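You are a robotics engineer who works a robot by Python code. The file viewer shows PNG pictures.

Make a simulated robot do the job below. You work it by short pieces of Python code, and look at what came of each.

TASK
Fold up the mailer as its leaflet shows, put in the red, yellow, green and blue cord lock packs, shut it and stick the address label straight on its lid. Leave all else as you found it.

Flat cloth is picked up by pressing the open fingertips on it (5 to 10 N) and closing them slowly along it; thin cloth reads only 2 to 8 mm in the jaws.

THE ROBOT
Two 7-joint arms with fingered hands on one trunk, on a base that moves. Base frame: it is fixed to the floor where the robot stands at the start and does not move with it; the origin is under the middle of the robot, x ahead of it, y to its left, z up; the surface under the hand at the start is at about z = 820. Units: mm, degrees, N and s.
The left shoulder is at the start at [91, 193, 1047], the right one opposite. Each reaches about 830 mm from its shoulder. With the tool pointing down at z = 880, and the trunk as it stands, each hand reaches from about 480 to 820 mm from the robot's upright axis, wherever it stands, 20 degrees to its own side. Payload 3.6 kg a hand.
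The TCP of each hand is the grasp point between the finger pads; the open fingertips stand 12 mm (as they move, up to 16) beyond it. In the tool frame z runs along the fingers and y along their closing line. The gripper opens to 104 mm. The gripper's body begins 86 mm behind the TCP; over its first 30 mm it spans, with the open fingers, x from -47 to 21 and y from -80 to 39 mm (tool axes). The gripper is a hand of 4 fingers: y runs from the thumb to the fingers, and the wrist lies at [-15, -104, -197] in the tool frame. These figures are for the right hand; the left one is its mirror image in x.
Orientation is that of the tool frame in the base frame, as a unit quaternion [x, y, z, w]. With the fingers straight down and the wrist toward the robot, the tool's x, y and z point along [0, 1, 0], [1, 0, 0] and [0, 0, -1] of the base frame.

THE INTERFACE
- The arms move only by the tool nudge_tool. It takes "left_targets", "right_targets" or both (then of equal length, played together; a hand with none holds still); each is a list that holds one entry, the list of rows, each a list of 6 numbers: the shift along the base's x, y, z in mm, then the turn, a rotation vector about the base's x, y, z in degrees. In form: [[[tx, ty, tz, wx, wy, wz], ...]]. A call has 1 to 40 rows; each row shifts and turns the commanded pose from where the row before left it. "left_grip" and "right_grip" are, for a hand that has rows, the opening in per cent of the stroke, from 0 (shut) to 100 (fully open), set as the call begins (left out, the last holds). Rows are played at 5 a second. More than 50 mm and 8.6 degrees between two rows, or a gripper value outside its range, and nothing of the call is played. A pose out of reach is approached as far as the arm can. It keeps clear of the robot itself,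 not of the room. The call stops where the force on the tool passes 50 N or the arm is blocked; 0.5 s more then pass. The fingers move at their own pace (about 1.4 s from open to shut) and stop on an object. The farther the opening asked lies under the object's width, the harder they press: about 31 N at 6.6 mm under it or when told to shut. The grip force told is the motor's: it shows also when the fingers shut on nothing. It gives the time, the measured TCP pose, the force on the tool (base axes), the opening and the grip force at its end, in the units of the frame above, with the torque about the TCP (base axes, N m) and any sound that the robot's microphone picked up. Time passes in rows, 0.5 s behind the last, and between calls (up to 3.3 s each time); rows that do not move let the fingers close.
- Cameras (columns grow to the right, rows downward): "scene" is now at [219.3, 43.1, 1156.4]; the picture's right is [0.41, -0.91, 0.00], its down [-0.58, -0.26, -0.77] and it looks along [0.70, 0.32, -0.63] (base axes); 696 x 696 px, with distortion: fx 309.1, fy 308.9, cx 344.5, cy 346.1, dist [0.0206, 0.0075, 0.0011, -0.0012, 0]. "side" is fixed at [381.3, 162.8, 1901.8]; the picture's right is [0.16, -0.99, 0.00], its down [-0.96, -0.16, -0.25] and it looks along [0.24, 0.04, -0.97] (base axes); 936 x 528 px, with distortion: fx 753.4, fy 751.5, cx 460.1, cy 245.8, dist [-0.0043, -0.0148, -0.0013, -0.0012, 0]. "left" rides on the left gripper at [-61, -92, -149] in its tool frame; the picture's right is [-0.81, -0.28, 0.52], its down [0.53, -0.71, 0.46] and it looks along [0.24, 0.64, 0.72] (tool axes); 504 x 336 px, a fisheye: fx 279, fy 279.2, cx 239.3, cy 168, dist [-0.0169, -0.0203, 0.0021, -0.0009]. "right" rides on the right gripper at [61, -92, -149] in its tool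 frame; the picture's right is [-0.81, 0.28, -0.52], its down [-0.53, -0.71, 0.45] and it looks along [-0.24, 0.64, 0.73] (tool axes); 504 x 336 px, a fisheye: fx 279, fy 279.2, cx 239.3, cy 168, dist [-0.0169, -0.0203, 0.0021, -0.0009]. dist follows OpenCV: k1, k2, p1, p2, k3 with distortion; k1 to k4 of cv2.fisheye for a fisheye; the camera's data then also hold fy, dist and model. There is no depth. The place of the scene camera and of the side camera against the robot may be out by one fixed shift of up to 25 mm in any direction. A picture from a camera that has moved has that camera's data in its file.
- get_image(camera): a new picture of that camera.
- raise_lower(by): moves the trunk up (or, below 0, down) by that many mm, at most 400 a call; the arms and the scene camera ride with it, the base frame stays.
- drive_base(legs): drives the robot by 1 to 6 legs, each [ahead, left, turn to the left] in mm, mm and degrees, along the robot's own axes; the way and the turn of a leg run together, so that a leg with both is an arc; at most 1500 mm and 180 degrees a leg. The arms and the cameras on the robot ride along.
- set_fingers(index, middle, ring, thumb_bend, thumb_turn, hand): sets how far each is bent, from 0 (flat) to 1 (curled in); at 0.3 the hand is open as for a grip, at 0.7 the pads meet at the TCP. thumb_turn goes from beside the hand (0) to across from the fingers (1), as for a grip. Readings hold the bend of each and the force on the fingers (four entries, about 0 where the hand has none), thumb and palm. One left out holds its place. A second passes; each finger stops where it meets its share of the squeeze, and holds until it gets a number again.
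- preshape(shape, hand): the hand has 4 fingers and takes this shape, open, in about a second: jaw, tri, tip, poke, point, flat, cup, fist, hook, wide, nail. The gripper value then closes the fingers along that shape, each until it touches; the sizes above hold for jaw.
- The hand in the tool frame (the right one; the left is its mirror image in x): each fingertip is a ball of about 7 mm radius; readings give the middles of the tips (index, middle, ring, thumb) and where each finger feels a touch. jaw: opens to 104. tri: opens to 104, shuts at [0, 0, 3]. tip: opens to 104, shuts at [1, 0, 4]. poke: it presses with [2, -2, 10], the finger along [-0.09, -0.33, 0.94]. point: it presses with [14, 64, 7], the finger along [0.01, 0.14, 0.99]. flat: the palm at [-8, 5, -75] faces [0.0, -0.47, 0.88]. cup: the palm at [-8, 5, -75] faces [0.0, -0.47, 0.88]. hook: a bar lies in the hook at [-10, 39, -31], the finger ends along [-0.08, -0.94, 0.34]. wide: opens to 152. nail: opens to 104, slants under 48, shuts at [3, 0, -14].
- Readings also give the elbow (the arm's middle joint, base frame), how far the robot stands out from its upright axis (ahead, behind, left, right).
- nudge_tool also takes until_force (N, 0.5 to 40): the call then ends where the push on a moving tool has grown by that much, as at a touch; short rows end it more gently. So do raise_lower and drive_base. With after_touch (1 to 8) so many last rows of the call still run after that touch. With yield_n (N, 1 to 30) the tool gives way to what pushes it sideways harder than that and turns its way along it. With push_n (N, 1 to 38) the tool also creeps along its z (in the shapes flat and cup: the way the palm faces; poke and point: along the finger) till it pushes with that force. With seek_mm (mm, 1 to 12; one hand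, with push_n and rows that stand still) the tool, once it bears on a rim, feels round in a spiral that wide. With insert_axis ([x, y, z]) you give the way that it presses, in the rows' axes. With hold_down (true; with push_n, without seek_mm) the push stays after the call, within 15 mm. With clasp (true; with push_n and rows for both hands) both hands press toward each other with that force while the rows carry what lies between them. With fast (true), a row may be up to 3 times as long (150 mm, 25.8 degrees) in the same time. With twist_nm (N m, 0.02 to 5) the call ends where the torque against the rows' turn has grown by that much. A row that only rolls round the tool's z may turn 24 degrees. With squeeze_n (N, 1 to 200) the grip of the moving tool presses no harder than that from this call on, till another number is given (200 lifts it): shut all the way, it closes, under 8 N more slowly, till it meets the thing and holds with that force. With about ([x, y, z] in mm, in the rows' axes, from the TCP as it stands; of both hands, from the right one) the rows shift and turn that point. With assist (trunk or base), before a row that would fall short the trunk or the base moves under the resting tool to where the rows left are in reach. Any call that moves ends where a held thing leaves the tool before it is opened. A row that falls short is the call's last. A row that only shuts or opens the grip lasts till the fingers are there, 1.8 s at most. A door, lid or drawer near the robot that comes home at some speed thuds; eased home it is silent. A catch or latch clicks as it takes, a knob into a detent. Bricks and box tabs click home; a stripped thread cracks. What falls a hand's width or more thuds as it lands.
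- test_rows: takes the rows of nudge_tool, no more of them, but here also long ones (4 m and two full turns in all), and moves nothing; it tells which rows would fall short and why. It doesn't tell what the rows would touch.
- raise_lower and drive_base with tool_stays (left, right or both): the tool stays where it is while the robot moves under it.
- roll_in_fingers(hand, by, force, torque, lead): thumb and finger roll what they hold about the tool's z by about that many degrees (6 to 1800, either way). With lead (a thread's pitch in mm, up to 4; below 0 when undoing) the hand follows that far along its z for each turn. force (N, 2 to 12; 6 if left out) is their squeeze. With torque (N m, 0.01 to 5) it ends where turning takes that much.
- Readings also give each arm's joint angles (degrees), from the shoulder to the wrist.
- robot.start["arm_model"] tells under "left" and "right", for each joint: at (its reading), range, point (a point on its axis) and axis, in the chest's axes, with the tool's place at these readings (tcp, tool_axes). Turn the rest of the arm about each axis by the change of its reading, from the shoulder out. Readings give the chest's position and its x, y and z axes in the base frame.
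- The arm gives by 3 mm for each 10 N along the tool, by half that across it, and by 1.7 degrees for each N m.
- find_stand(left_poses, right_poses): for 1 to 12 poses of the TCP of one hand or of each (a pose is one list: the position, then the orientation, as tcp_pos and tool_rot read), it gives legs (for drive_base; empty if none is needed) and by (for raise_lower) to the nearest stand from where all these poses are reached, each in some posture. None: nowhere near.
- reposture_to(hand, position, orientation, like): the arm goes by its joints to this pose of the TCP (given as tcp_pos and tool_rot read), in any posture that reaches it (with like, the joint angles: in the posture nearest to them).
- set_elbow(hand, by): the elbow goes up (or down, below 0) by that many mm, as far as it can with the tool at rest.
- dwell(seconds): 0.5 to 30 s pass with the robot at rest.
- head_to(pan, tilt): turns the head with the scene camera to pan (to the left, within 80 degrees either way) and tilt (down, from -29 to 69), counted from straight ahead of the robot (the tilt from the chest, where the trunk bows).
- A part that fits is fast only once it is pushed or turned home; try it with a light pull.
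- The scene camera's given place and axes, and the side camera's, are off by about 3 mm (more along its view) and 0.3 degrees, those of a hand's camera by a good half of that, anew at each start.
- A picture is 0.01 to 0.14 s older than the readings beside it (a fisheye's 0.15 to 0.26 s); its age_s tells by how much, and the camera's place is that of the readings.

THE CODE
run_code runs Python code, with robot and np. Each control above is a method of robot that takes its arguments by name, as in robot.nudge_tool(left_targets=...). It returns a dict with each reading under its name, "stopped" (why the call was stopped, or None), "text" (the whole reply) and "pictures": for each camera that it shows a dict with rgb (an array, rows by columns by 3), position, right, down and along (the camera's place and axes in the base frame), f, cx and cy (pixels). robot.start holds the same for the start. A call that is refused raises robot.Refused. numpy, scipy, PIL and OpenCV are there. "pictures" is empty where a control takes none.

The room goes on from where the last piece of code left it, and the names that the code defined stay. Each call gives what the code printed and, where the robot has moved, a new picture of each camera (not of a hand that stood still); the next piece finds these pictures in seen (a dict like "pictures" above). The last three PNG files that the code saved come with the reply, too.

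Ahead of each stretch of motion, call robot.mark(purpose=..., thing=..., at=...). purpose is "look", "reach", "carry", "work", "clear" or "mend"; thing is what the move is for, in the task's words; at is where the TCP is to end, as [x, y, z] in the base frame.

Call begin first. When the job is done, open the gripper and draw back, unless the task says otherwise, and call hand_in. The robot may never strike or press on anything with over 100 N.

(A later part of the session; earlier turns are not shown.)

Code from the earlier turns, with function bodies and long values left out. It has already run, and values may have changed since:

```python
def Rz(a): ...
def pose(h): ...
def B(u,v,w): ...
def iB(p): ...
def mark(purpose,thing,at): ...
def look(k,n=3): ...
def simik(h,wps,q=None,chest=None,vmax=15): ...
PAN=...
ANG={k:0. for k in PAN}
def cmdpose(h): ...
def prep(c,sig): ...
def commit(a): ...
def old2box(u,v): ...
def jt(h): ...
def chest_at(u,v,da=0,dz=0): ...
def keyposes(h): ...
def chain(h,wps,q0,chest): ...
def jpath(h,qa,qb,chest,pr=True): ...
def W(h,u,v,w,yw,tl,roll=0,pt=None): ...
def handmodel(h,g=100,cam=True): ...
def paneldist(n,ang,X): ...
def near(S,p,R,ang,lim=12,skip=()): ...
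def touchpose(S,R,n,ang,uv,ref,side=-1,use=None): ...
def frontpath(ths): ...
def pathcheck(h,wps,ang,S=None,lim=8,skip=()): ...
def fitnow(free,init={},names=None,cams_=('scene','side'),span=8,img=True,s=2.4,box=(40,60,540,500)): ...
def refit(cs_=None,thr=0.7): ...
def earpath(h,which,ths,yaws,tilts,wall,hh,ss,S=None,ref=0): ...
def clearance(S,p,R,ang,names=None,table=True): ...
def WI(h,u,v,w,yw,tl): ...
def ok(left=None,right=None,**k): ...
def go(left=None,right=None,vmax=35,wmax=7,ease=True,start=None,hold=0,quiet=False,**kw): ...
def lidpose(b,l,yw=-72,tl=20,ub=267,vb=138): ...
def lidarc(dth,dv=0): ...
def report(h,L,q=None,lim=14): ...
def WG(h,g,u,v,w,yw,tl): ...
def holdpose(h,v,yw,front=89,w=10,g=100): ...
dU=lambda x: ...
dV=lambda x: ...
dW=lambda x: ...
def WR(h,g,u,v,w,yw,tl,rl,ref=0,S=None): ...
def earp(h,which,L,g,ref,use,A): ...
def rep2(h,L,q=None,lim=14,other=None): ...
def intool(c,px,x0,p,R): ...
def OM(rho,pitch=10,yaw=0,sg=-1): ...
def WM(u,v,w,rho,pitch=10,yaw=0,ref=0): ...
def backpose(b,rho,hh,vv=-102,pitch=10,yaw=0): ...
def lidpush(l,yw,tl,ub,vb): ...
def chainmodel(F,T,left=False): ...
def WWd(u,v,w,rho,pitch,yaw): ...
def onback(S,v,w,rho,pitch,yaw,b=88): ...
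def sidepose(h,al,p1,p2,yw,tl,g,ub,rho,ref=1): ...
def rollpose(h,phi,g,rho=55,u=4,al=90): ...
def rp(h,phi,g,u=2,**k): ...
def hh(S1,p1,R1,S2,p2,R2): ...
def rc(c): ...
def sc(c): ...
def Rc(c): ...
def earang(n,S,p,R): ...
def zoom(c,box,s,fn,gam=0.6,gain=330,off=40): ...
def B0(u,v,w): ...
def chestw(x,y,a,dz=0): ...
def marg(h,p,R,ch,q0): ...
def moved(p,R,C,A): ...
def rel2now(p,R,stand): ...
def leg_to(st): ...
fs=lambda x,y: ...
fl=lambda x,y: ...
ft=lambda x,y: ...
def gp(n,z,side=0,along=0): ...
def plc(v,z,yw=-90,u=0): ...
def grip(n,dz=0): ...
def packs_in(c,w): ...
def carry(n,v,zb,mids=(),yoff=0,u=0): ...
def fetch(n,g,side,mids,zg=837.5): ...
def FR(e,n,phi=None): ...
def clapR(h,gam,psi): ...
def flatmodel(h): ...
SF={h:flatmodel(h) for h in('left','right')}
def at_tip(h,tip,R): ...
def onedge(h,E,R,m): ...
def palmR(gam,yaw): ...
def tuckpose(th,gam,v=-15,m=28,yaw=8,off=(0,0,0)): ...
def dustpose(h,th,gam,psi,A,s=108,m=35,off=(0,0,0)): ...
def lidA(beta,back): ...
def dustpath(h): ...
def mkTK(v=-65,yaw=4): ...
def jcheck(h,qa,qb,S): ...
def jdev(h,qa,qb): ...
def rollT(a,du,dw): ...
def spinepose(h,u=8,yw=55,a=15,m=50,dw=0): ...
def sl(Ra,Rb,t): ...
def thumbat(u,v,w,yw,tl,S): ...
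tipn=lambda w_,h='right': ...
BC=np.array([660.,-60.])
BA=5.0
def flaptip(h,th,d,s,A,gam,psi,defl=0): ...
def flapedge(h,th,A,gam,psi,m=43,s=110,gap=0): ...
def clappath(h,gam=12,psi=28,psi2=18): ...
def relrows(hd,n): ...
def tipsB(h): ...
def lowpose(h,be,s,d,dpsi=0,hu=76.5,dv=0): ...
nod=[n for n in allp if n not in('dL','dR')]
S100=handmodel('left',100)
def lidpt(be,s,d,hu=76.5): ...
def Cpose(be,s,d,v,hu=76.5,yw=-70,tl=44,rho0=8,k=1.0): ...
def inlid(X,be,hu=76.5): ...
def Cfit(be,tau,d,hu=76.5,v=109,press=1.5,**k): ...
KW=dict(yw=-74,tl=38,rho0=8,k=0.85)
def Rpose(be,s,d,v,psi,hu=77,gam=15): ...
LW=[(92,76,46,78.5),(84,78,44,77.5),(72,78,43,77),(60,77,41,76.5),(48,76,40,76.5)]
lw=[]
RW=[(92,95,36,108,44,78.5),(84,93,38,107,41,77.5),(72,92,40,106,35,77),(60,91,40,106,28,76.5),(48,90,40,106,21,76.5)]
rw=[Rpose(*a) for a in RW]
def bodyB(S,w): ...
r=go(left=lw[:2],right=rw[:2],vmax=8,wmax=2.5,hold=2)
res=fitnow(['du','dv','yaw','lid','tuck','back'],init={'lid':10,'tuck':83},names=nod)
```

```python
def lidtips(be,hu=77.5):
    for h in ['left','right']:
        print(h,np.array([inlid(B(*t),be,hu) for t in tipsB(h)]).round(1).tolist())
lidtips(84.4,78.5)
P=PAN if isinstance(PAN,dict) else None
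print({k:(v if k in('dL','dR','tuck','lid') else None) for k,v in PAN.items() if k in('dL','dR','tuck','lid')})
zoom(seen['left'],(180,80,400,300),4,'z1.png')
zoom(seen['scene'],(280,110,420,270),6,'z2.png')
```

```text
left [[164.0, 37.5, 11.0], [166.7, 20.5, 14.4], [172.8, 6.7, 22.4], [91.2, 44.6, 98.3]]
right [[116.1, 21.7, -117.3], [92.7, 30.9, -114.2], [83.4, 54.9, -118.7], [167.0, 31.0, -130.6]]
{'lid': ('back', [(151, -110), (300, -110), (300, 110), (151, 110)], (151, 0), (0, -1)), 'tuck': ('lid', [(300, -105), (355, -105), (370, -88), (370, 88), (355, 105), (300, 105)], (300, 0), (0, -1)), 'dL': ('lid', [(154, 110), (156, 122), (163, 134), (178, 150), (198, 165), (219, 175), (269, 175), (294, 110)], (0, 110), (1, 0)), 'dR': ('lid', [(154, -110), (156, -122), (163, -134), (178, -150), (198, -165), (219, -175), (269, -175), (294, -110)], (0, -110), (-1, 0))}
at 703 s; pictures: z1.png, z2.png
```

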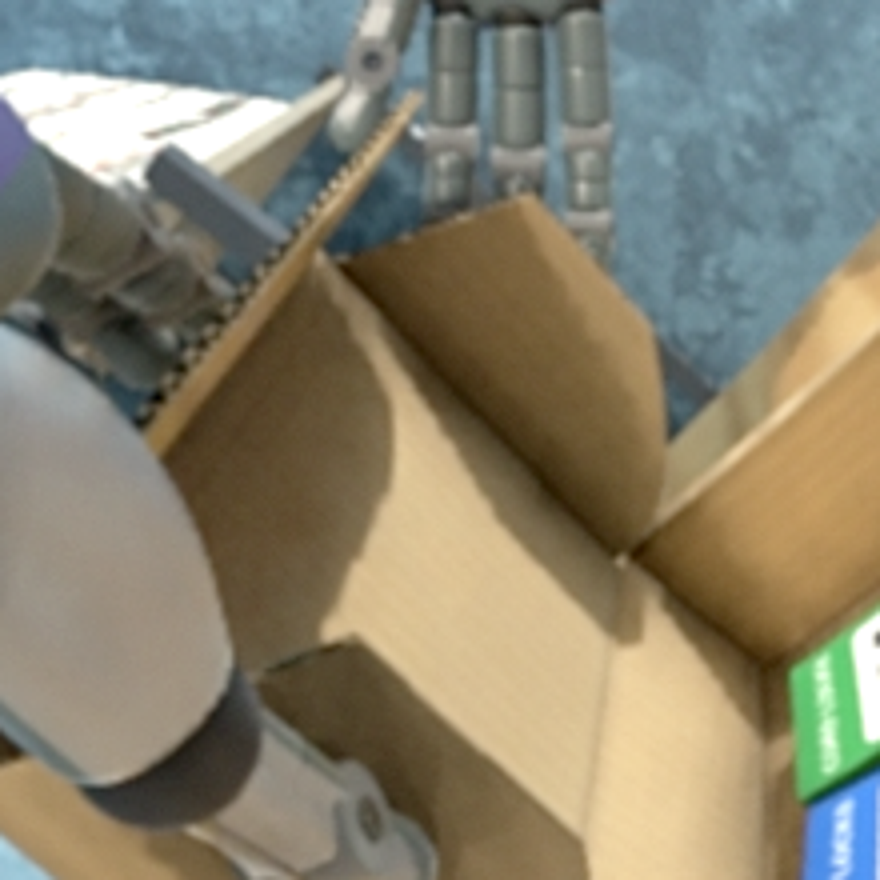

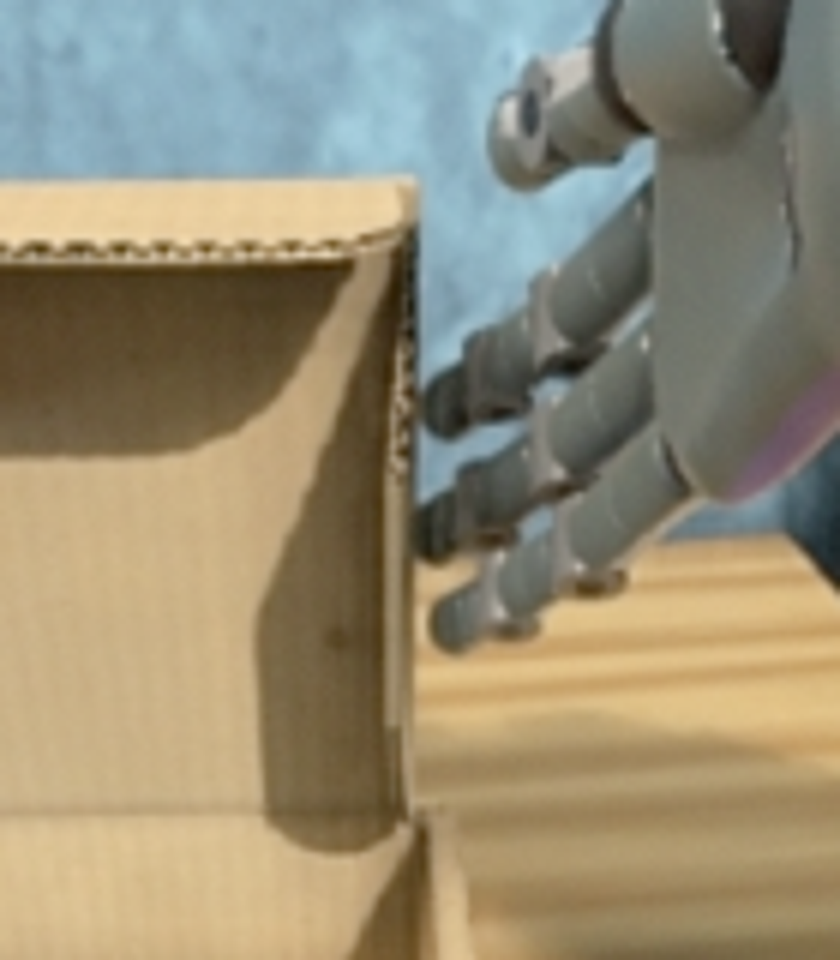

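```python
KW2=dict(KW); KW2['yw']=-72
c0=Cfit(84.4,78,44,78.5,v=102,**KW2)
print(iB(c0[0][0]),iB(cmdpose('left')[0]),c0[1:])
r0=Rpose(84.4,93,33,112,41,78.5); print(iB(r0[0]),iB(cmdpose('right')[0]))
LW=[(74,78,43,77.5),(62,77,42,77)]
lw=[Cfit(*a,v=103,**KW2)[0] for a in LW]
RW=[(74,92,39,111,36,77.5),(62,91,42,110,29,77)]
rw=[Rpose(*a) for a in RW]
print(simik('right',rw), simik('left',lw))
mark('work','mailer lid (shut it, dust flaps inside)',lw[-1][0])
r=go(left=lw,right=rw,vmax=8,wmax=2.5,hold=2)
```

```text
[ 27.8  58.2 199.8] [ 27.5  57.9 199.5] (np.float64(88.5), [[164.0, 37.0, 11.0], [167.0, 20.0, 15.0], [174.0, 6.0, 22.0]], [-2.0, 5.0, 15.0])
[-30.5 -68.8 237.2] [-30.9 -74.  236.4]
(array([ 85.,  46., -38., 137.,  42., -69., 147.]), np.float64(0.0), array([ 336., -467.,  915.])) (array([ 83.,  30., -16.,  87., 111., -68., -84.]), np.float64(0.0), array([298., 276., 884.]))
t 706.4 stopped: None
left tcp [623.2  49.1 993. ] box [-13.3  60.2 173. ] F [0.3 1.  1.5] w 89.9 jaw ff [1.9, 0.0, 0.0, 0.0, 1.2, 0.0]
   tips(box) [[-23.4, 16.6, 200.2], [-12.5, 16.7, 214.9], [-2.5, 24.8, 226.1], [-4.5, 100.0, 136.7]] q [89.0, 40.0, -32.0, 87.0, 126.0, -57.0, -91.0] elb [285. 317. 921.]
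right tcp [ 545.3  -72.8 1013.4] box [-83.1 -66.5 193.4] F [ 0.8 -1.7  0.4] w 96.1 flat ff [0.3, 1.6, 0.0, 0.0, 0.0, 0.1]
   tips(box) [[-0.3, -113.6, 162.7], [-2.0, -111.3, 137.1], [-21.8, -113.9, 121.4], [-25.5, -125.6, 208.4]] q [112.0, 58.0, -70.0, 137.0, 39.0, -54.0, 166.0] elb [ 335. -506. 1016.]
  > left_mean force: [-0.54, 0.68, 2.17]
  > left_touch: [[-7.2, 46.7, 10.0], -, -, [-1.2, -50.6, 6.4]]
  > right_mean force: [0.2, -1.73, 0.73]
  > right_touch: [-, [-10.2, 104.3, -13.6], -, -]
  > left joints allow a turn about the tool's z of: [120.0, -50.0]
  > right joints allow a turn about the tool's z of: [120.0, -80.0]
at 707 s; pictures: scene, right, left, side
```

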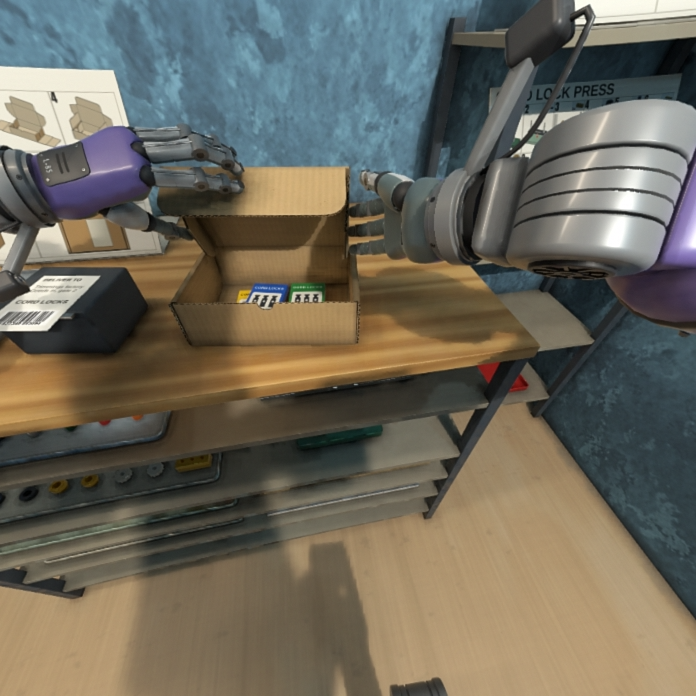

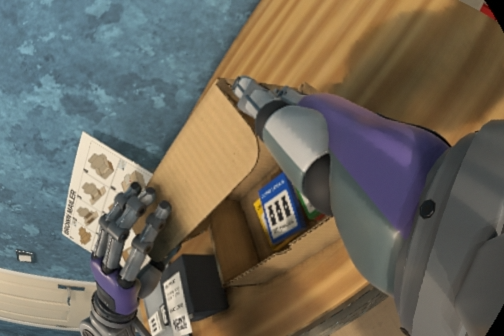

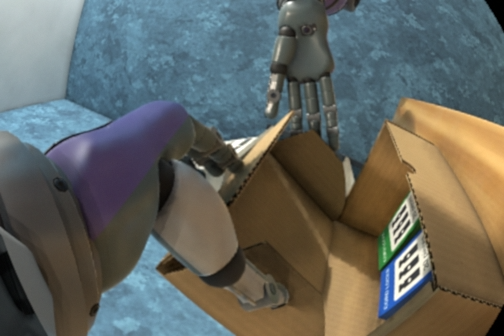

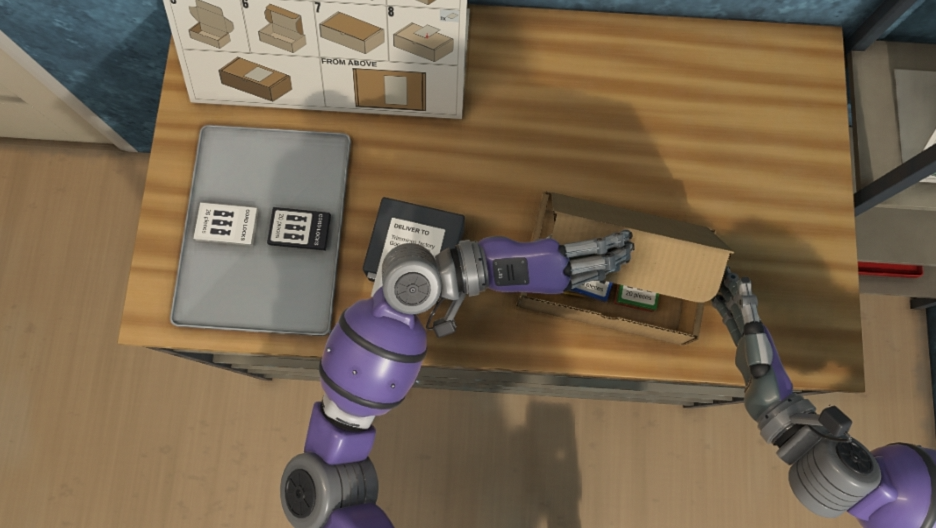

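```python
_=fitnow(['du','dv','yaw','lid','tuck','back'],init={'lid':28,'tuck':92},names=nod)
print(BC,BA,ANG)
be=180-ANG['back']-ANG['lid']; print(be); lidtips(be,76+75*np.cos(np.radians(ANG['back'])))
zoom(seen['scene'],(150,140,400,360),4,'z2.png')
print(r['left_bend'],r['left_fingertips'])
```

```text
Traceback (most recent call last):
  File "code62", line 9, in fitnow
    cs_=[look(k) for k in cams_]
         ~~~~^^^
  File "code13", line 30, in look
    def look(k,n=3): return cal(k,avg(k,n))
                            ~~~^^^^^^^^^^^^
  File "code13", line 29, in cal
    def cal(k,c): return cal2(k,c,CP)
                         ~~~~^^^^^^^^
  File "code13", line 11, in cal2
    if k=='scene' and c is not P['scene'] and c['position'][1]<0: sh=Rz(5.6)@sh*0+sh
                               ~^^^^^^^^^
KeyError: 'scene'
at 709 s; pictures: none, as the robot has not moved
```

```python
P=robot.start['pictures']
_=fitnow(['du','dv','yaw','lid','tuck','back'],init={'lid':28,'tuck':92},names=nod)
print(BC,BA,ANG)
be=180-ANG['back']-ANG['lid']; print(be); lidtips(be,76+75*np.cos(np.radians(ANG['back'])))
zoom(seen['scene'],(150,140,400,360),4,'z2.png')
print(r['left_bend'],r['left_fingertips'])
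```

```text
{'du': 0.8, 'dv': 1.9, 'yaw': 0.2, 'lid': 29.5, 'tuck': 77.2, 'back': 86.8} 1.266
[633.5 -10. ] -3.567496542955702 {'base': 0.0, 'front': 88, 'back': 86.831480296162, 'lid': 29.51493113618616, 'tuck': 77.22040127399572, 'eFL': 90, 'eBL': 90, 'dL': 110.25814351996834, 'oL': 90, 'sL': 90, 'iL': 90, 'eFR': 90, 'eBR': 90, 'dR': 88.80875617481297, 'oR': 89, 'sR': 90, 'iR': 90}
63.65358856765184
left [[158.5, 38.0, 14.8], [166.8, 21.7, 14.9], [172.4, 7.7, 22.9], [93.1, 48.9, 98.1]]
right [[114.8, 34.2, -115.5], [92.7, 47.1, -113.2], [87.4, 71.9, -115.8], [166.9, 36.6, -127.5]]
[0.36, 0.3, 0.3, 0.38, 0.97] [[-5.7, 51.8, 5.1], [11.0, 59.2, 4.3], [27.5, 58.6, 0.1], [-1.6, -54.5, 1.0]]
at 712 s; pictures: a.png, b.png, z2.png
```

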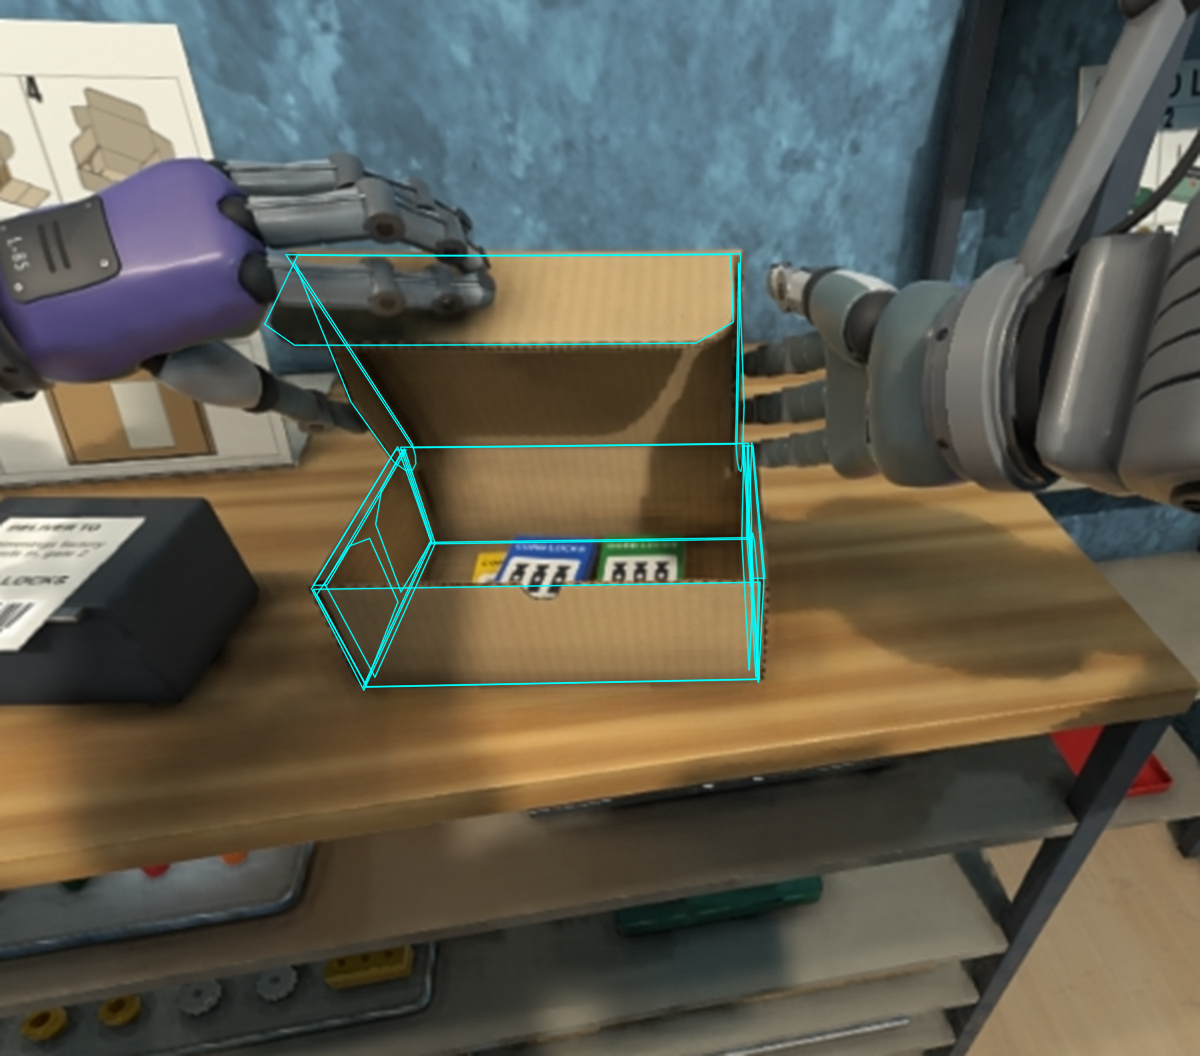

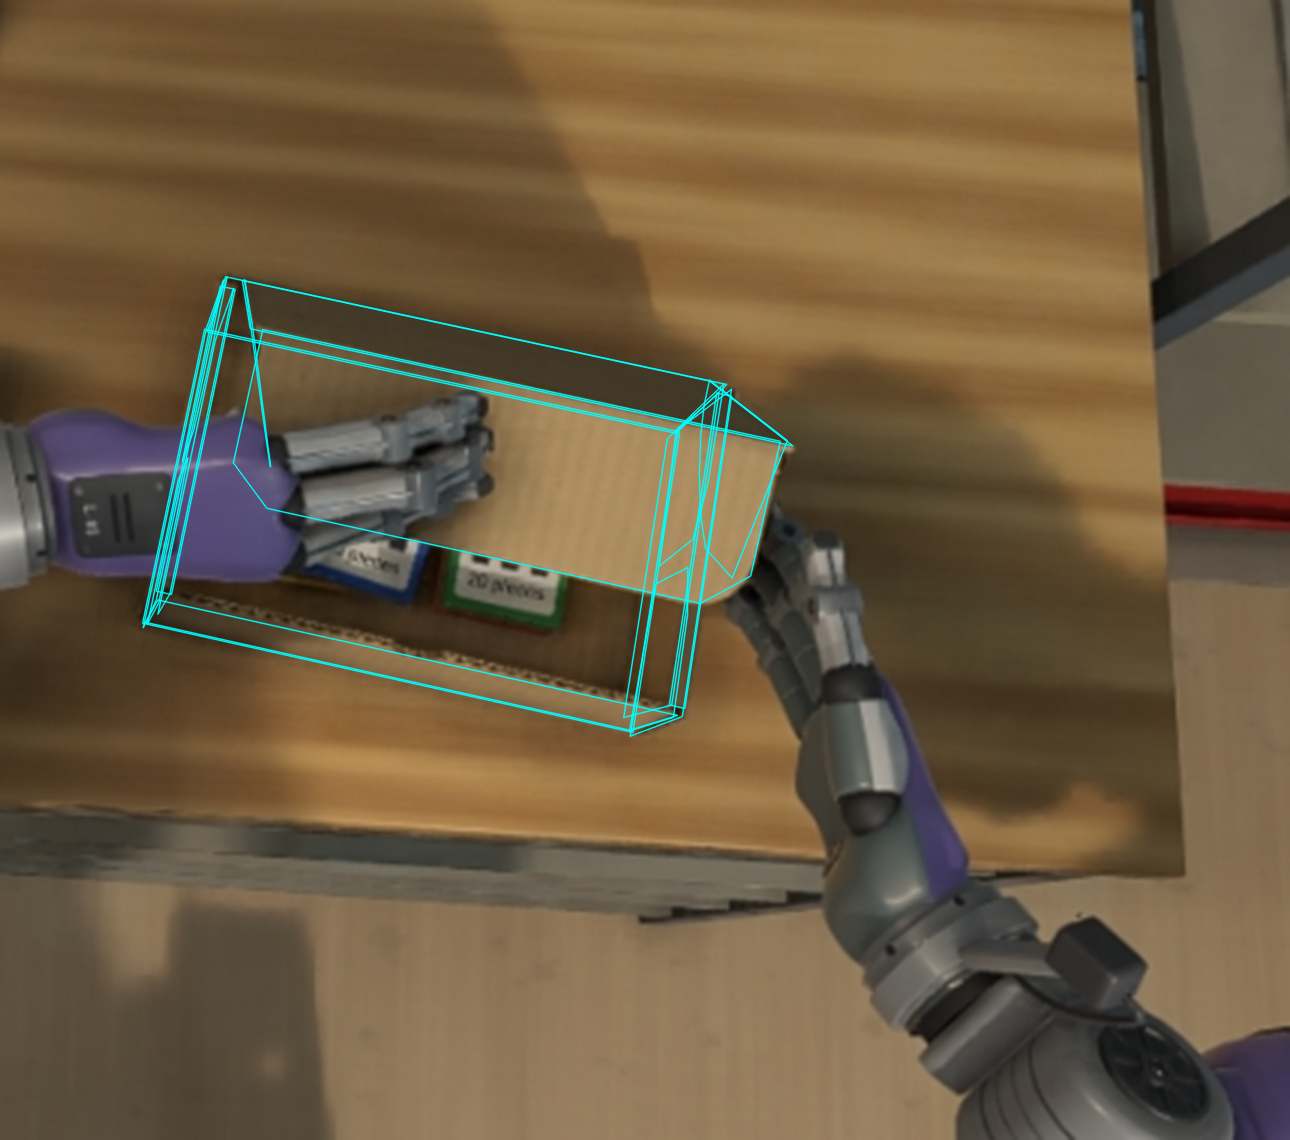

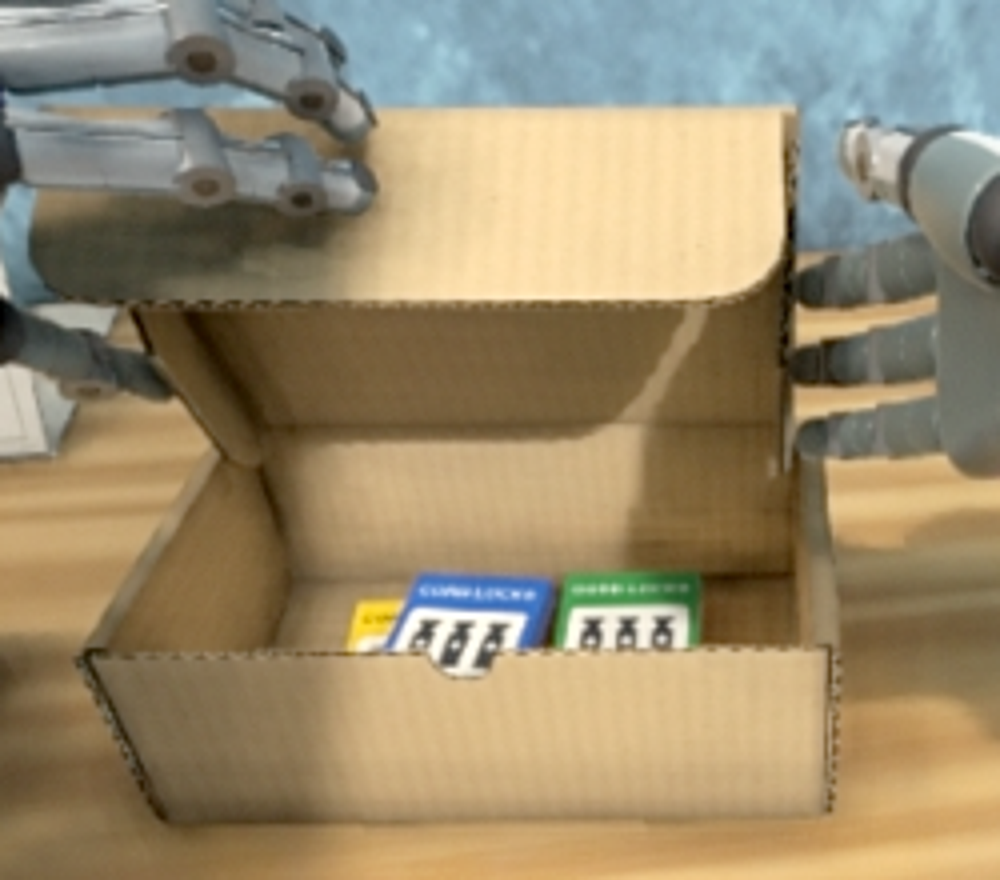

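```python
pL,RL=pose('left')[:2]
n=RL@np.array([-1.5,-5.1,4.9]); n/=np.linalg.norm(n); nb=Rz(BA).T@n; print('normal into tuck',nb*100, 'phi',np.degrees(np.arctan2(nb[0],-nb[2])))
print(robot.start['arm_model']['right'].keys() if isinstance(robot.start['arm_model']['right'],dict) else None)
am=robot.start['arm_model']
try:
    print([j['range'] for j in am['right']['joints']]); print([j['range'] for j in am['left']['joints']])
except Exception as e: print(e, am['right'])
# printer + label as boxes in world
def clear_printer(S,w):
    p,R=w[:2]; X=p+S[:,:3]@R.T; r=S[:,3]
    Y=(X-np.array([695.4,-93.5,820]))@Rz(5.52)
    def dbox(lo,hi): return np.linalg.norm(np.maximum(0,np.maximum(np.array(lo)-Y,Y-np.array(hi))),axis=1)-r
    return dbox((-100,305,0),(32,435,77)).min().round(), dbox((-135,345,72),(-15,425,78)).min().round()
for a in [(54,77,42,77.5),(48,77,42,77.5),(44,77,42,77.5)]:
    w=Cfit(*a,v=103,**KW2)[0]
    X,rr=bodyB(S100,w)
    print(a,iB(w[0]),clear_printer(S100,w),(X[:,2]-rr).min(),X[np.argmin(X[:,2]-rr)],simik('left',[w]))
for gam in (25,40):
  for yaw in (55,70,85):
    R=palmR(gam,yaw)
    u,w_=lidpt(48,70,-8.5,77.5)
    pz=at_tip('right',np.array([u,-60,w_]),R)
    print(gam,yaw,iB(pz[0]), simik('right',[pz]))
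```

```text
normal into tuck [ 38.8   6.7 -91.9] phi 22.906677780552833
dict_keys(['at', 'range', 'point', 'axis', 'slides', 'tcp', 'tool_axes'])
'joints' {'at': [140.45, 21.22, -60.24, 98.28, -108.84, 112.87, -112.23], 'range': [[-66.0, 170.0], [-23.0, 147.0], [-147.0, 147.0], [2.0, 144.0], [-164.0, 164.0], [-115.0, 115.0], [-172.0, 172.0]], 'point': [[20.0, -124.6, 0.0], [20.0, -192.6, 0.0], [75.6, -226.5, 67.3], [199.9, -281.9, 240.6], [191.7, -210.4, 305.0], [139.5, -43.3, 392.9], [192.0, -43.3, 376.4]], 'axis': [[0.0, -1.0, 0.0], [0.7711, 0.0, -0.6367], [0.5935, -0.362, 0.7188], [-0.7838, -0.4627, 0.4142], [-0.2663, 0.8529, 0.449], [-0.2778, 0.3781, -0.8831], [0.9539, 0.0001, -0.3]], 'slides': [False, False, False, False, False, False, False], 'tcp': [339.2, -28.3, 293.2], 'tool_axes': [[-0.0002, 1.0, -0.0002], [0.8137, 0.0003, 0.5813], [0.5813, -0.0001, -0.8137]]}
(54, 77, 42, 77.5) [-24.5  59.2 159.2] (np.float64(63.0), np.float64(41.0)) 100.37880625190144 [-153.6  208.9  123.4] (array([ 79.,  34., -19.,  91., 118., -62., -95.]), np.float64(0.0), array([275., 295., 876.]))
(48, 77, 42, 77.5) [-32.2  59.2 148.4] (np.float64(57.0), np.float64(30.0)) 78.23393007198501 [-157.6  208.9  101.2] (array([  74.,   31.,  -13.,   93.,  115.,  -64., -100.]), np.float64(0.0), array([265., 281., 852.]))
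(44, 77, 42, 77.5) [-36.7  59.2 140.8] (np.float64(47.0), np.float64(27.0)) 63.2796027754822 [-159.   208.9   86.3] (array([  70.,   28.,   -9.,   94.,  113.,  -66., -103.]), np.float64(0.0), array([259., 268., 837.]))
25 55 [-661.2 -166.3 -712.7] (array([ 18., -10.,  -1.,   2., -26.,  46., -22.]), np.float64(203.1), array([  59., -229.,  745.]))
25 70 [-638.3 -181.4 -712.7] (array([ 17.,   5., -54.,  19.,  -1.,  33., -15.]), np.float64(178.6), array([  46., -285.,  744.]))
25 85 [-612.3 -190.1 -712.7] (array([ 20.,  -4., -35.,   7., -30.,  38., -12.]), np.float64(194.1), array([  63., -244.,  742.]))
40 55 [-662.9 -168.8 -684.8] (array([ 21., -22.,  48.,  24., -76.,  28., -13.]), np.float64(232.3), array([  61., -183.,  755.]))
40 70 [-639.4 -184.3 -684.8] (array([ 30.,  -3., -81.,   2.,  33.,  28., -21.]), np.float64(172.3), array([  99., -234.,  738.]))
40 85 [-612.6 -193.1 -684.8] (array([  36.,   -8., -135.,   16.,   80.,   23.,  -22.]), np.float64(232.8), array([ 101., -213.,  741.]))
at 712 s; pictures: none, as the robot has not moved
```

```python
def angs(be,tau=62,dl=88,dr=88,back=87.5):
    a=dict(ANG); a['back']=back; a['lid']=180-back-be; a['tuck']=tau; a['dL']=dl; a['dR']=dr; return a
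def Rtop(be,s,v,gam,yaw,press=0,hu=78,roll=0):
    R=palmR(gam,yaw)
    if roll:
        ax=Rz(BA)@np.array([np.cos(np.radians(yaw))*np.cos(np.radians(gam)),np.sin(np.radians(yaw))*np.cos(np.radians(gam)),-np.sin(np.radians(gam))])
        R=Rotation.from_rotvec(np.radians(roll)*ax).as_matrix()@R
    u,w_=lidpt(be,s,-8.3+press,hu)
    return at_tip('right',B(u,v,w_),R)
from scipy.spatial.transform import Rotation
for gam in (25,40):
  for yaw in (55,70,85):
    for roll in (0,25):
        pz=Rtop(48,80,-65,gam,yaw,roll=roll)
        print(gam,yaw,roll,iB(pz[0]), simik('right',[pz]), near(SF['right'],pz[0],pz[1],angs(48),lim=6))
```

```text
25 55 0 [ -38.3 -144.2  114.6] (array([113.,  48., -59., 106.,  82., -73.,   9.]), np.float64(0.0), array([ 370., -469., 1014.])) {'lid': (-8, 13), 'tuck': (-9, 23), 'dR': (-9, 14)}
25 55 25 [ -58.  -124.8  124.5] (array([108.,  47., -53., 102.,  91., -73.,  23.]), np.float64(0.0), array([ 369., -467.,  997.])) {'lid': (-8, 13), 'tuck': (-7, 3), 'dR': (-9, 14)}
25 70 0 [ -15.4 -159.4  114.6] (array([111.,  45., -55.,  93.,  93., -77., -17.]), np.float64(0.0), array([ 379., -456., 1006.])) {'lid': (-3, 7), 'tuck': (2, 22), 'dR': (-7, 7)}
25 70 25 [ -39.5 -145.7  124.5] (array([109.,  43., -51.,  87., 101., -81.,  -1.]), np.float64(0.0), array([ 383., -447.,  996.])) {'lid': (-8, 7), 'tuck': (-7, 3), 'dR': (-4, 7)}
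25 85 0 [  10.6 -168.1  114.6] (array([114.,  39., -54.,  75., 101., -85., -41.]), np.float64(0.0), array([ 399., -426., 1013.])) {'lid': (-8, 6), 'dR': (-7, 3)}
25 85 25 [ -16.3 -161.1  124.5] (array([115.,  35., -54.,  67., 108., -92., -24.]), np.float64(0.0), array([ 407., -411., 1015.])) {'lid': (-7, 0), 'tuck': (-5, 3), 'dR': (0, 3)}
40 55 0 [ -40.  -146.7  142.5] (array([128.,  40., -70.,  94.,  90., -86.,   8.]), np.float64(0.0), array([ 398., -430., 1069.])) {'lid': (-9, 8), 'tuck': (-9, 8), 'dR': (4, 8)}
40 55 25 [ -58.4 -125.3  150.9] (array([124.,  40., -65.,  90.,  97., -86.,  26.]), np.float64(0.0), array([ 399., -430., 1053.])) {'lid': (-6, 0), 'tuck': (-1, 3), 'dR': (5, 15)}
40 70 0 [ -16.5 -162.2  142.5] (array([127.,  38., -69.,  83.,  96., -88., -15.]), np.float64(0.0), array([ 403., -421., 1066.])) {'lid': (-7, 5), 'tuck': (-6, 22), 'dR': (-1, 8)}
40 70 25 [ -39.8 -146.3  150.9] (array([125.,  37., -65.,  77., 103., -91.,   3.]), np.float64(0.0), array([ 407., -414., 1058.])) {'lid': (-7, 0), 'tuck': (-1, 3)}
40 85 0 [  10.3 -171.1  142.5] (array([128.,  33., -69.,  68., 100., -92., -38.]), np.float64(0.0), array([ 414., -396., 1072.])) {'lid': (-7, 4), 'tuck': (0, 3), 'dR': (1, 3)}
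40 85 25 [ -16.3 -161.7  150.9] (array([129.,  30., -69.,  60., 108., -98., -20.]), np.float64(0.0), array([ 420., -381., 1073.])) {'lid': (-7, 0), 'tuck': (-1, 3)}
at 712 s; pictures: none, as the robot has not moved
```

```python
def wrist(h,w): 
    return w[0]+w[1]@np.array([15 if h=='left' else -15,-104,-197.])
print('now',wrist('left',pose('left')))
for a in [(54,77,42,77.5),(48,77,42,77.5),(44,77,42,77.5)]:
    w=Cfit(*a,v=103,**KW2)[0]
    print(a,wrist('left',w))
# alternative: limited rotation, index placed explicitly
def Lidx(be,tau,d,drho,v=15,hu=78,press=2.0,tipt=np.array([-6,56,3.]),dtl=0):
    R0=cmdpose('left')[1]
    vax=Rz(BA)@np.array([0,1,0.]); uax=Rz(BA)@np.array([1,0,0.])
    R=Rotation.from_rotvec(-np.radians(drho)*vax).as_matrix()@R0
    cu,cw=lidpt(be,149,0,hu); ph=np.radians(tau-be)
    t=np.array([-np.cos(ph),-np.sin(ph)]); nn=np.array([-np.sin(ph),np.cos(ph)])
    c=np.array([cu,cw])+d*t+(8.3-press)*nn
    return (B(c[0],v,c[1])-R@tipt,R)
w=Lidx(62,86,39,0); print(iB(w[0]),iB(cmdpose('left')[0]))
for be_,dr in [(54,5),(46,9),(44,9)]:
    w=Lidx(be_,85,40,dr)
    th=w[0]+w[1]@np.array([-1,-55,2.])
    print(be_,iB(w[0]),'thumb',iB(th),inlid(th,be_,78),'wrist',wrist('left',w),clear_printer(S100,w),simik('left',[w]))
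print(S100)
```

```text
now [ 542.5  252.6 1036.8]
(54, 77, 42, 77.5) [ 527.1  254.3 1011.6]
(48, 77, 42, 77.5) [517.  254.9 991.9]
(44, 77, 42, 77.5) [511.3 255.3 978.3]
[-17.6  60.6 165.7] [-13.7  58.1 172.5]
54 [-32.   60.6 150.8] thumb [-18.6 100.3 115.1] [ 89.3  54.6 100.3] wrist [ 521.2  256.1 1006.5] (np.float64(68.0), np.float64(42.0)) (array([ 77.,  36., -19.,  93., 118., -61., -93.]), np.float64(0.0), array([268., 300., 873.]))
46 [-43.4  60.6 133.5] thumb [-27.6 100.3  98.8] [ 90.5  59.4 100.3] wrist [507.5 257.  982.3] (np.float64(53.0), np.float64(37.0)) (array([ 71.,  31., -11.,  95., 113., -65., -97.]), np.float64(0.0), array([255., 279., 842.]))
44 [-46.3  60.6 128.6] thumb [-30.6 100.3  93.9] [ 91.2  61.8 100.3] wrist [504.6 257.2 977.5] (np.float64(50.0), np.float64(34.0)) (array([ 70.,  31., -10.,  96., 113., -65., -97.]), np.float64(0.0), array([251., 279., 839.]))
[[  -6.5   58.     3.     7. ]
 [  11.    59.3    4.4    7. ]
 [  28.    60.     0.     7. ]
 [  -0.   -60.     2.     7. ]
 [  -6.5   60.5   -6.5    7.2]
 [  -6.5   63.   -16.     7.5]
 [  -7.6   62.5  -29.     8. ]
 [  -8.8   62.   -42.     8.5]
 [  -9.9   46.   -59.     9.8]
 [ -11.    30.   -76.    11. ]
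 [  11.    61.8   -5.1    7.2]
 [  11.    64.3  -14.6    7.5]
 [  11.    63.1  -28.3    8. ]
 [  11.    62.   -42.     8.5]
 [  11.    46.   -59.     9.8]
 [  11.    30.   -76.    11. ]
 [  28.    62.5   -9.5    7.2]
 [  28.    65.   -19.     7.5]
 [  29.2   63.5  -30.5    8. ]
 [  30.5   62.   -42.     8.5]
 [  31.8   46.   -59.     9.8]
 [  33.    30.   -76.    11. ]
 [  -0.   -59.    -9.5    8. ]
 [  -0.   -58.   -21.     9. ]
 [  -1.   -56.5  -38.    10. ]
 [  -2.   -55.   -55.    11. ]
 [  -3.   -50.   -77.5   16. ]
 [  -4.   -45.  -100.    19. ]
 [  -3.    15.   -92.    21. ]
 [  -3.   -12.  -108.    21. ]
 [  -3.   -40.  -125.    21. ]
 [  26.    15.   -92.    21. ]
 [  26.   -12.  -108.    21. ]
 [  26.   -40.  -125.    21. ]
 [  13.   -72.  -152.    36. ]
 [  15.  -104.  -197.    48. ]
 [ -66.  -102.  -160.    23. ]
 [ -35.  -105.  -170.    14. ]]
at 712 s; pictures: none, as the robot has not moved
```

```python
tt=np.array([-5.7,51.8,5.1])
print(iB(Lidx(62,85,38,0,v=14,tipt=tt,press=1)[0]),iB(cmdpose('left')[0]))
lw=[Lidx(54,85,38,6,v=14,tipt=tt,press=1),Lidx(45,85,38,11,v=14,tipt=tt,press=1)]
for w,b_ in zip(lw,(54,45)):
    th=w[0]+w[1]@np.array([-1.6,-54.5,1.]); print(iB(th),inlid(th,b_,78))
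rw=[Rpose(54,94,41,111,29,78),Rpose(45,96,38,111,29,78)]
print(simik('right',rw),simik('left',lw))
mark('work','mailer lid (shut it, dust flaps inside)',lw[-1][0])
r=go(left=lw,right=rw,vmax=8,wmax=2.5,hold=2)
_=fitnow(['du','dv','yaw','lid','tuck','back'],init={'lid':46,'tuck':80},names=nod,img=False)
be=180-ANG['back']-ANG['lid']; print(BC,BA,be); lidtips(be,76+75*np.cos(np.radians(ANG['back'])))
zoom(seen['scene'],(150,140,400,360),4,'z2.png')
```

```text
[-19.5  57.6 171.3] [-13.7  58.1 172.5]
[-20.2  97.3 121.2] [95.1 52.3 97.3]
[-30.2  97.3 103. ] [96.3 56.7 97.3]
(array([ 88.,  51., -46., 140.,  38., -63., 154.]), np.float64(0.0), array([ 327., -488.,  933.])) (array([ 70.,  30., -10.,  97., 113., -65., -98.]), np.float64(0.0), array([253., 277., 839.]))
t 714.9 stopped: None
left tcp [590.6  49.7 956.1] box [-46.6  56.9 136.1] F [-0.2  1.4  2.4] w 91.6 jaw ff [1.9, 0.1, 0.0, 0.1, 0.7, 0.1]
   tips(box) [[-65.0, 10.1, 165.3], [-53.7, 13.5, 177.5], [-46.0, 21.6, 190.3], [-29.7, 97.5, 101.3]] q [75.0, 42.0, -25.0, 96.0, 128.0, -54.0, -106.0] elb [247. 319. 876.]
right tcp [533.5 -71.5 993.6] box [-96.  -67.6 173.6] F [ 0.  -1.7 -0.7] w 96.1 flat ff [0.1, 1.6, 0.1, 0.0, 0.0, 0.0]
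   tips(box) [[-15.7, -114.4, 141.3], [-15.4, -111.8, 116.2], [-35.4, -114.4, 100.7], [-38.1, -126.6, 187.6]] q [96.0, 55.0, -56.0, 139.0, 37.0, -59.0, 160.0] elb [ 326. -498.  964.]
  > left_mean force: [-0.86, 0.86, 1.98]
  > left_touch: [[-7.0, 55.2, 6.7], -, -, [-1.1, -49.8, 5.7]]
  > right_mean force: [0.19, -1.83, -0.22]
  > right_touch: [-, [-10.5, 104.0, -14.0], -, -]
  > left joints allow a turn about the tool's z of: [240.0, -100.0]
  > right joints allow a turn about the tool's z of: [50.0, -80.0]
{'du': 1.8, 'dv': 1.0, 'yaw': -0.2, 'lid': 41.3, 'tuck': 86.6, 'back': 88.5} 1.179
[635.4  -9.1] -3.7573108615507134 50.152305457130666
left [[162.2, 53.3, 9.0], [164.2, 36.9, 12.4], [169.2, 22.7, 20.4], [90.5, 67.4, 96.4]]
right [[111.8, 30.6, -115.4], [92.4, 46.3, -112.8], [93.3, 71.6, -115.4], [161.7, 18.0, -127.7]]
at 716 s; pictures: scene, right, left, side, z2.png
```

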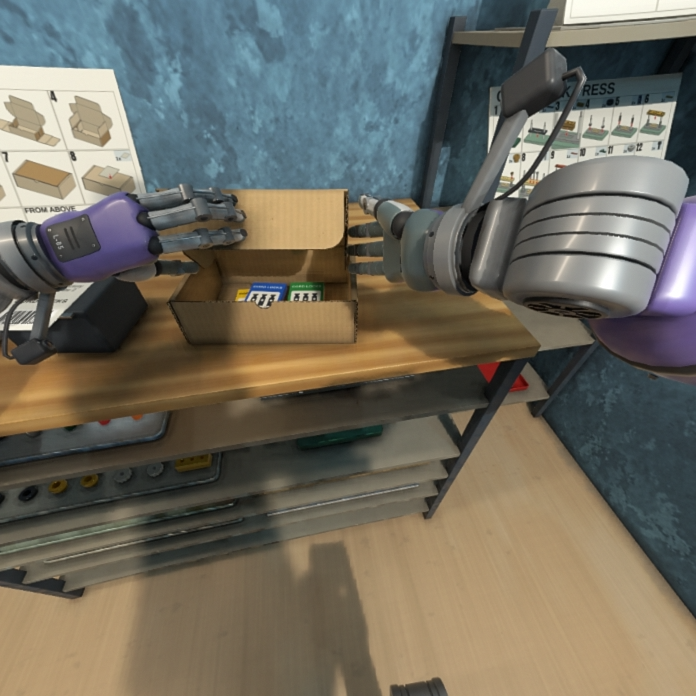

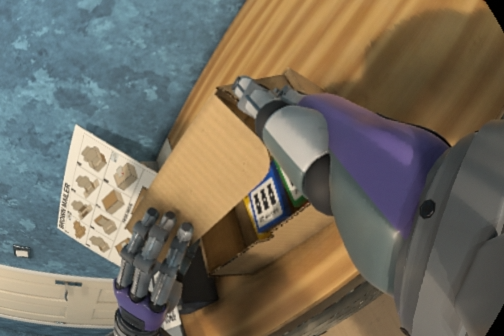

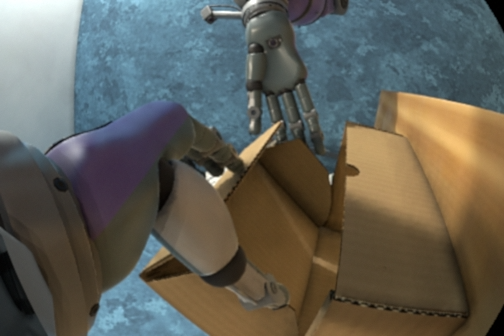

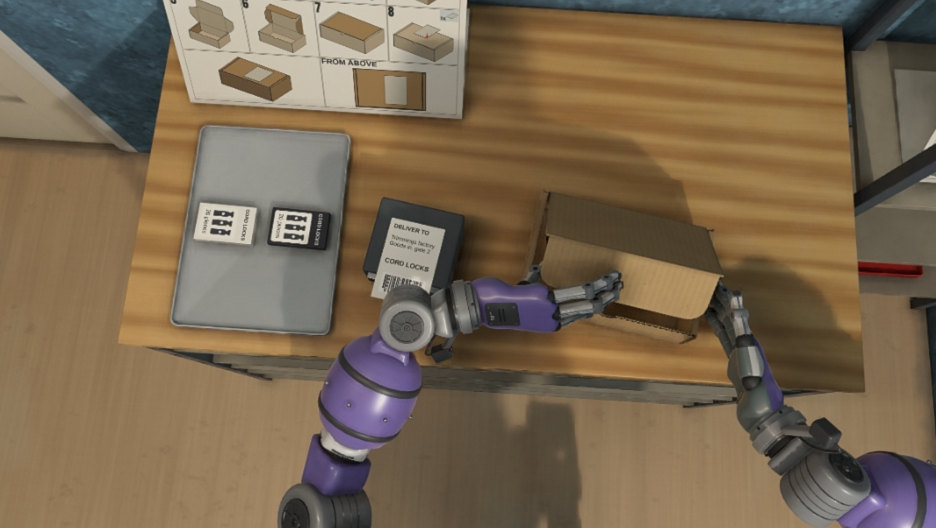

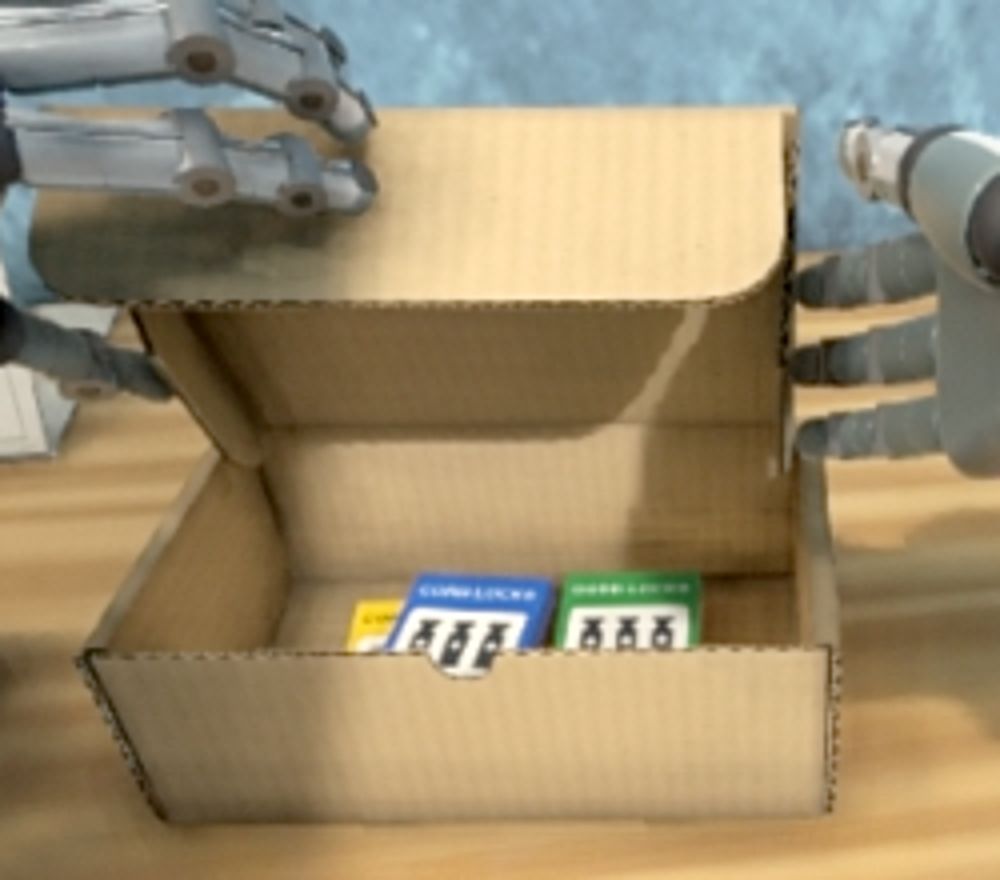

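```python
cs=look('scene'); zoom(cs,(150,160,400,360),4,'z1.png')
cl=robot.get_image(camera='left')['pictures']['left']; zoom(cl,(130,90,400,336),4,'z2.png')
cd=look('side'); zoom(cd,(490,170,780,360),4,'z3.png')
```

```text
at 717 s; pictures: z1.png, z2.png, z3.png
```

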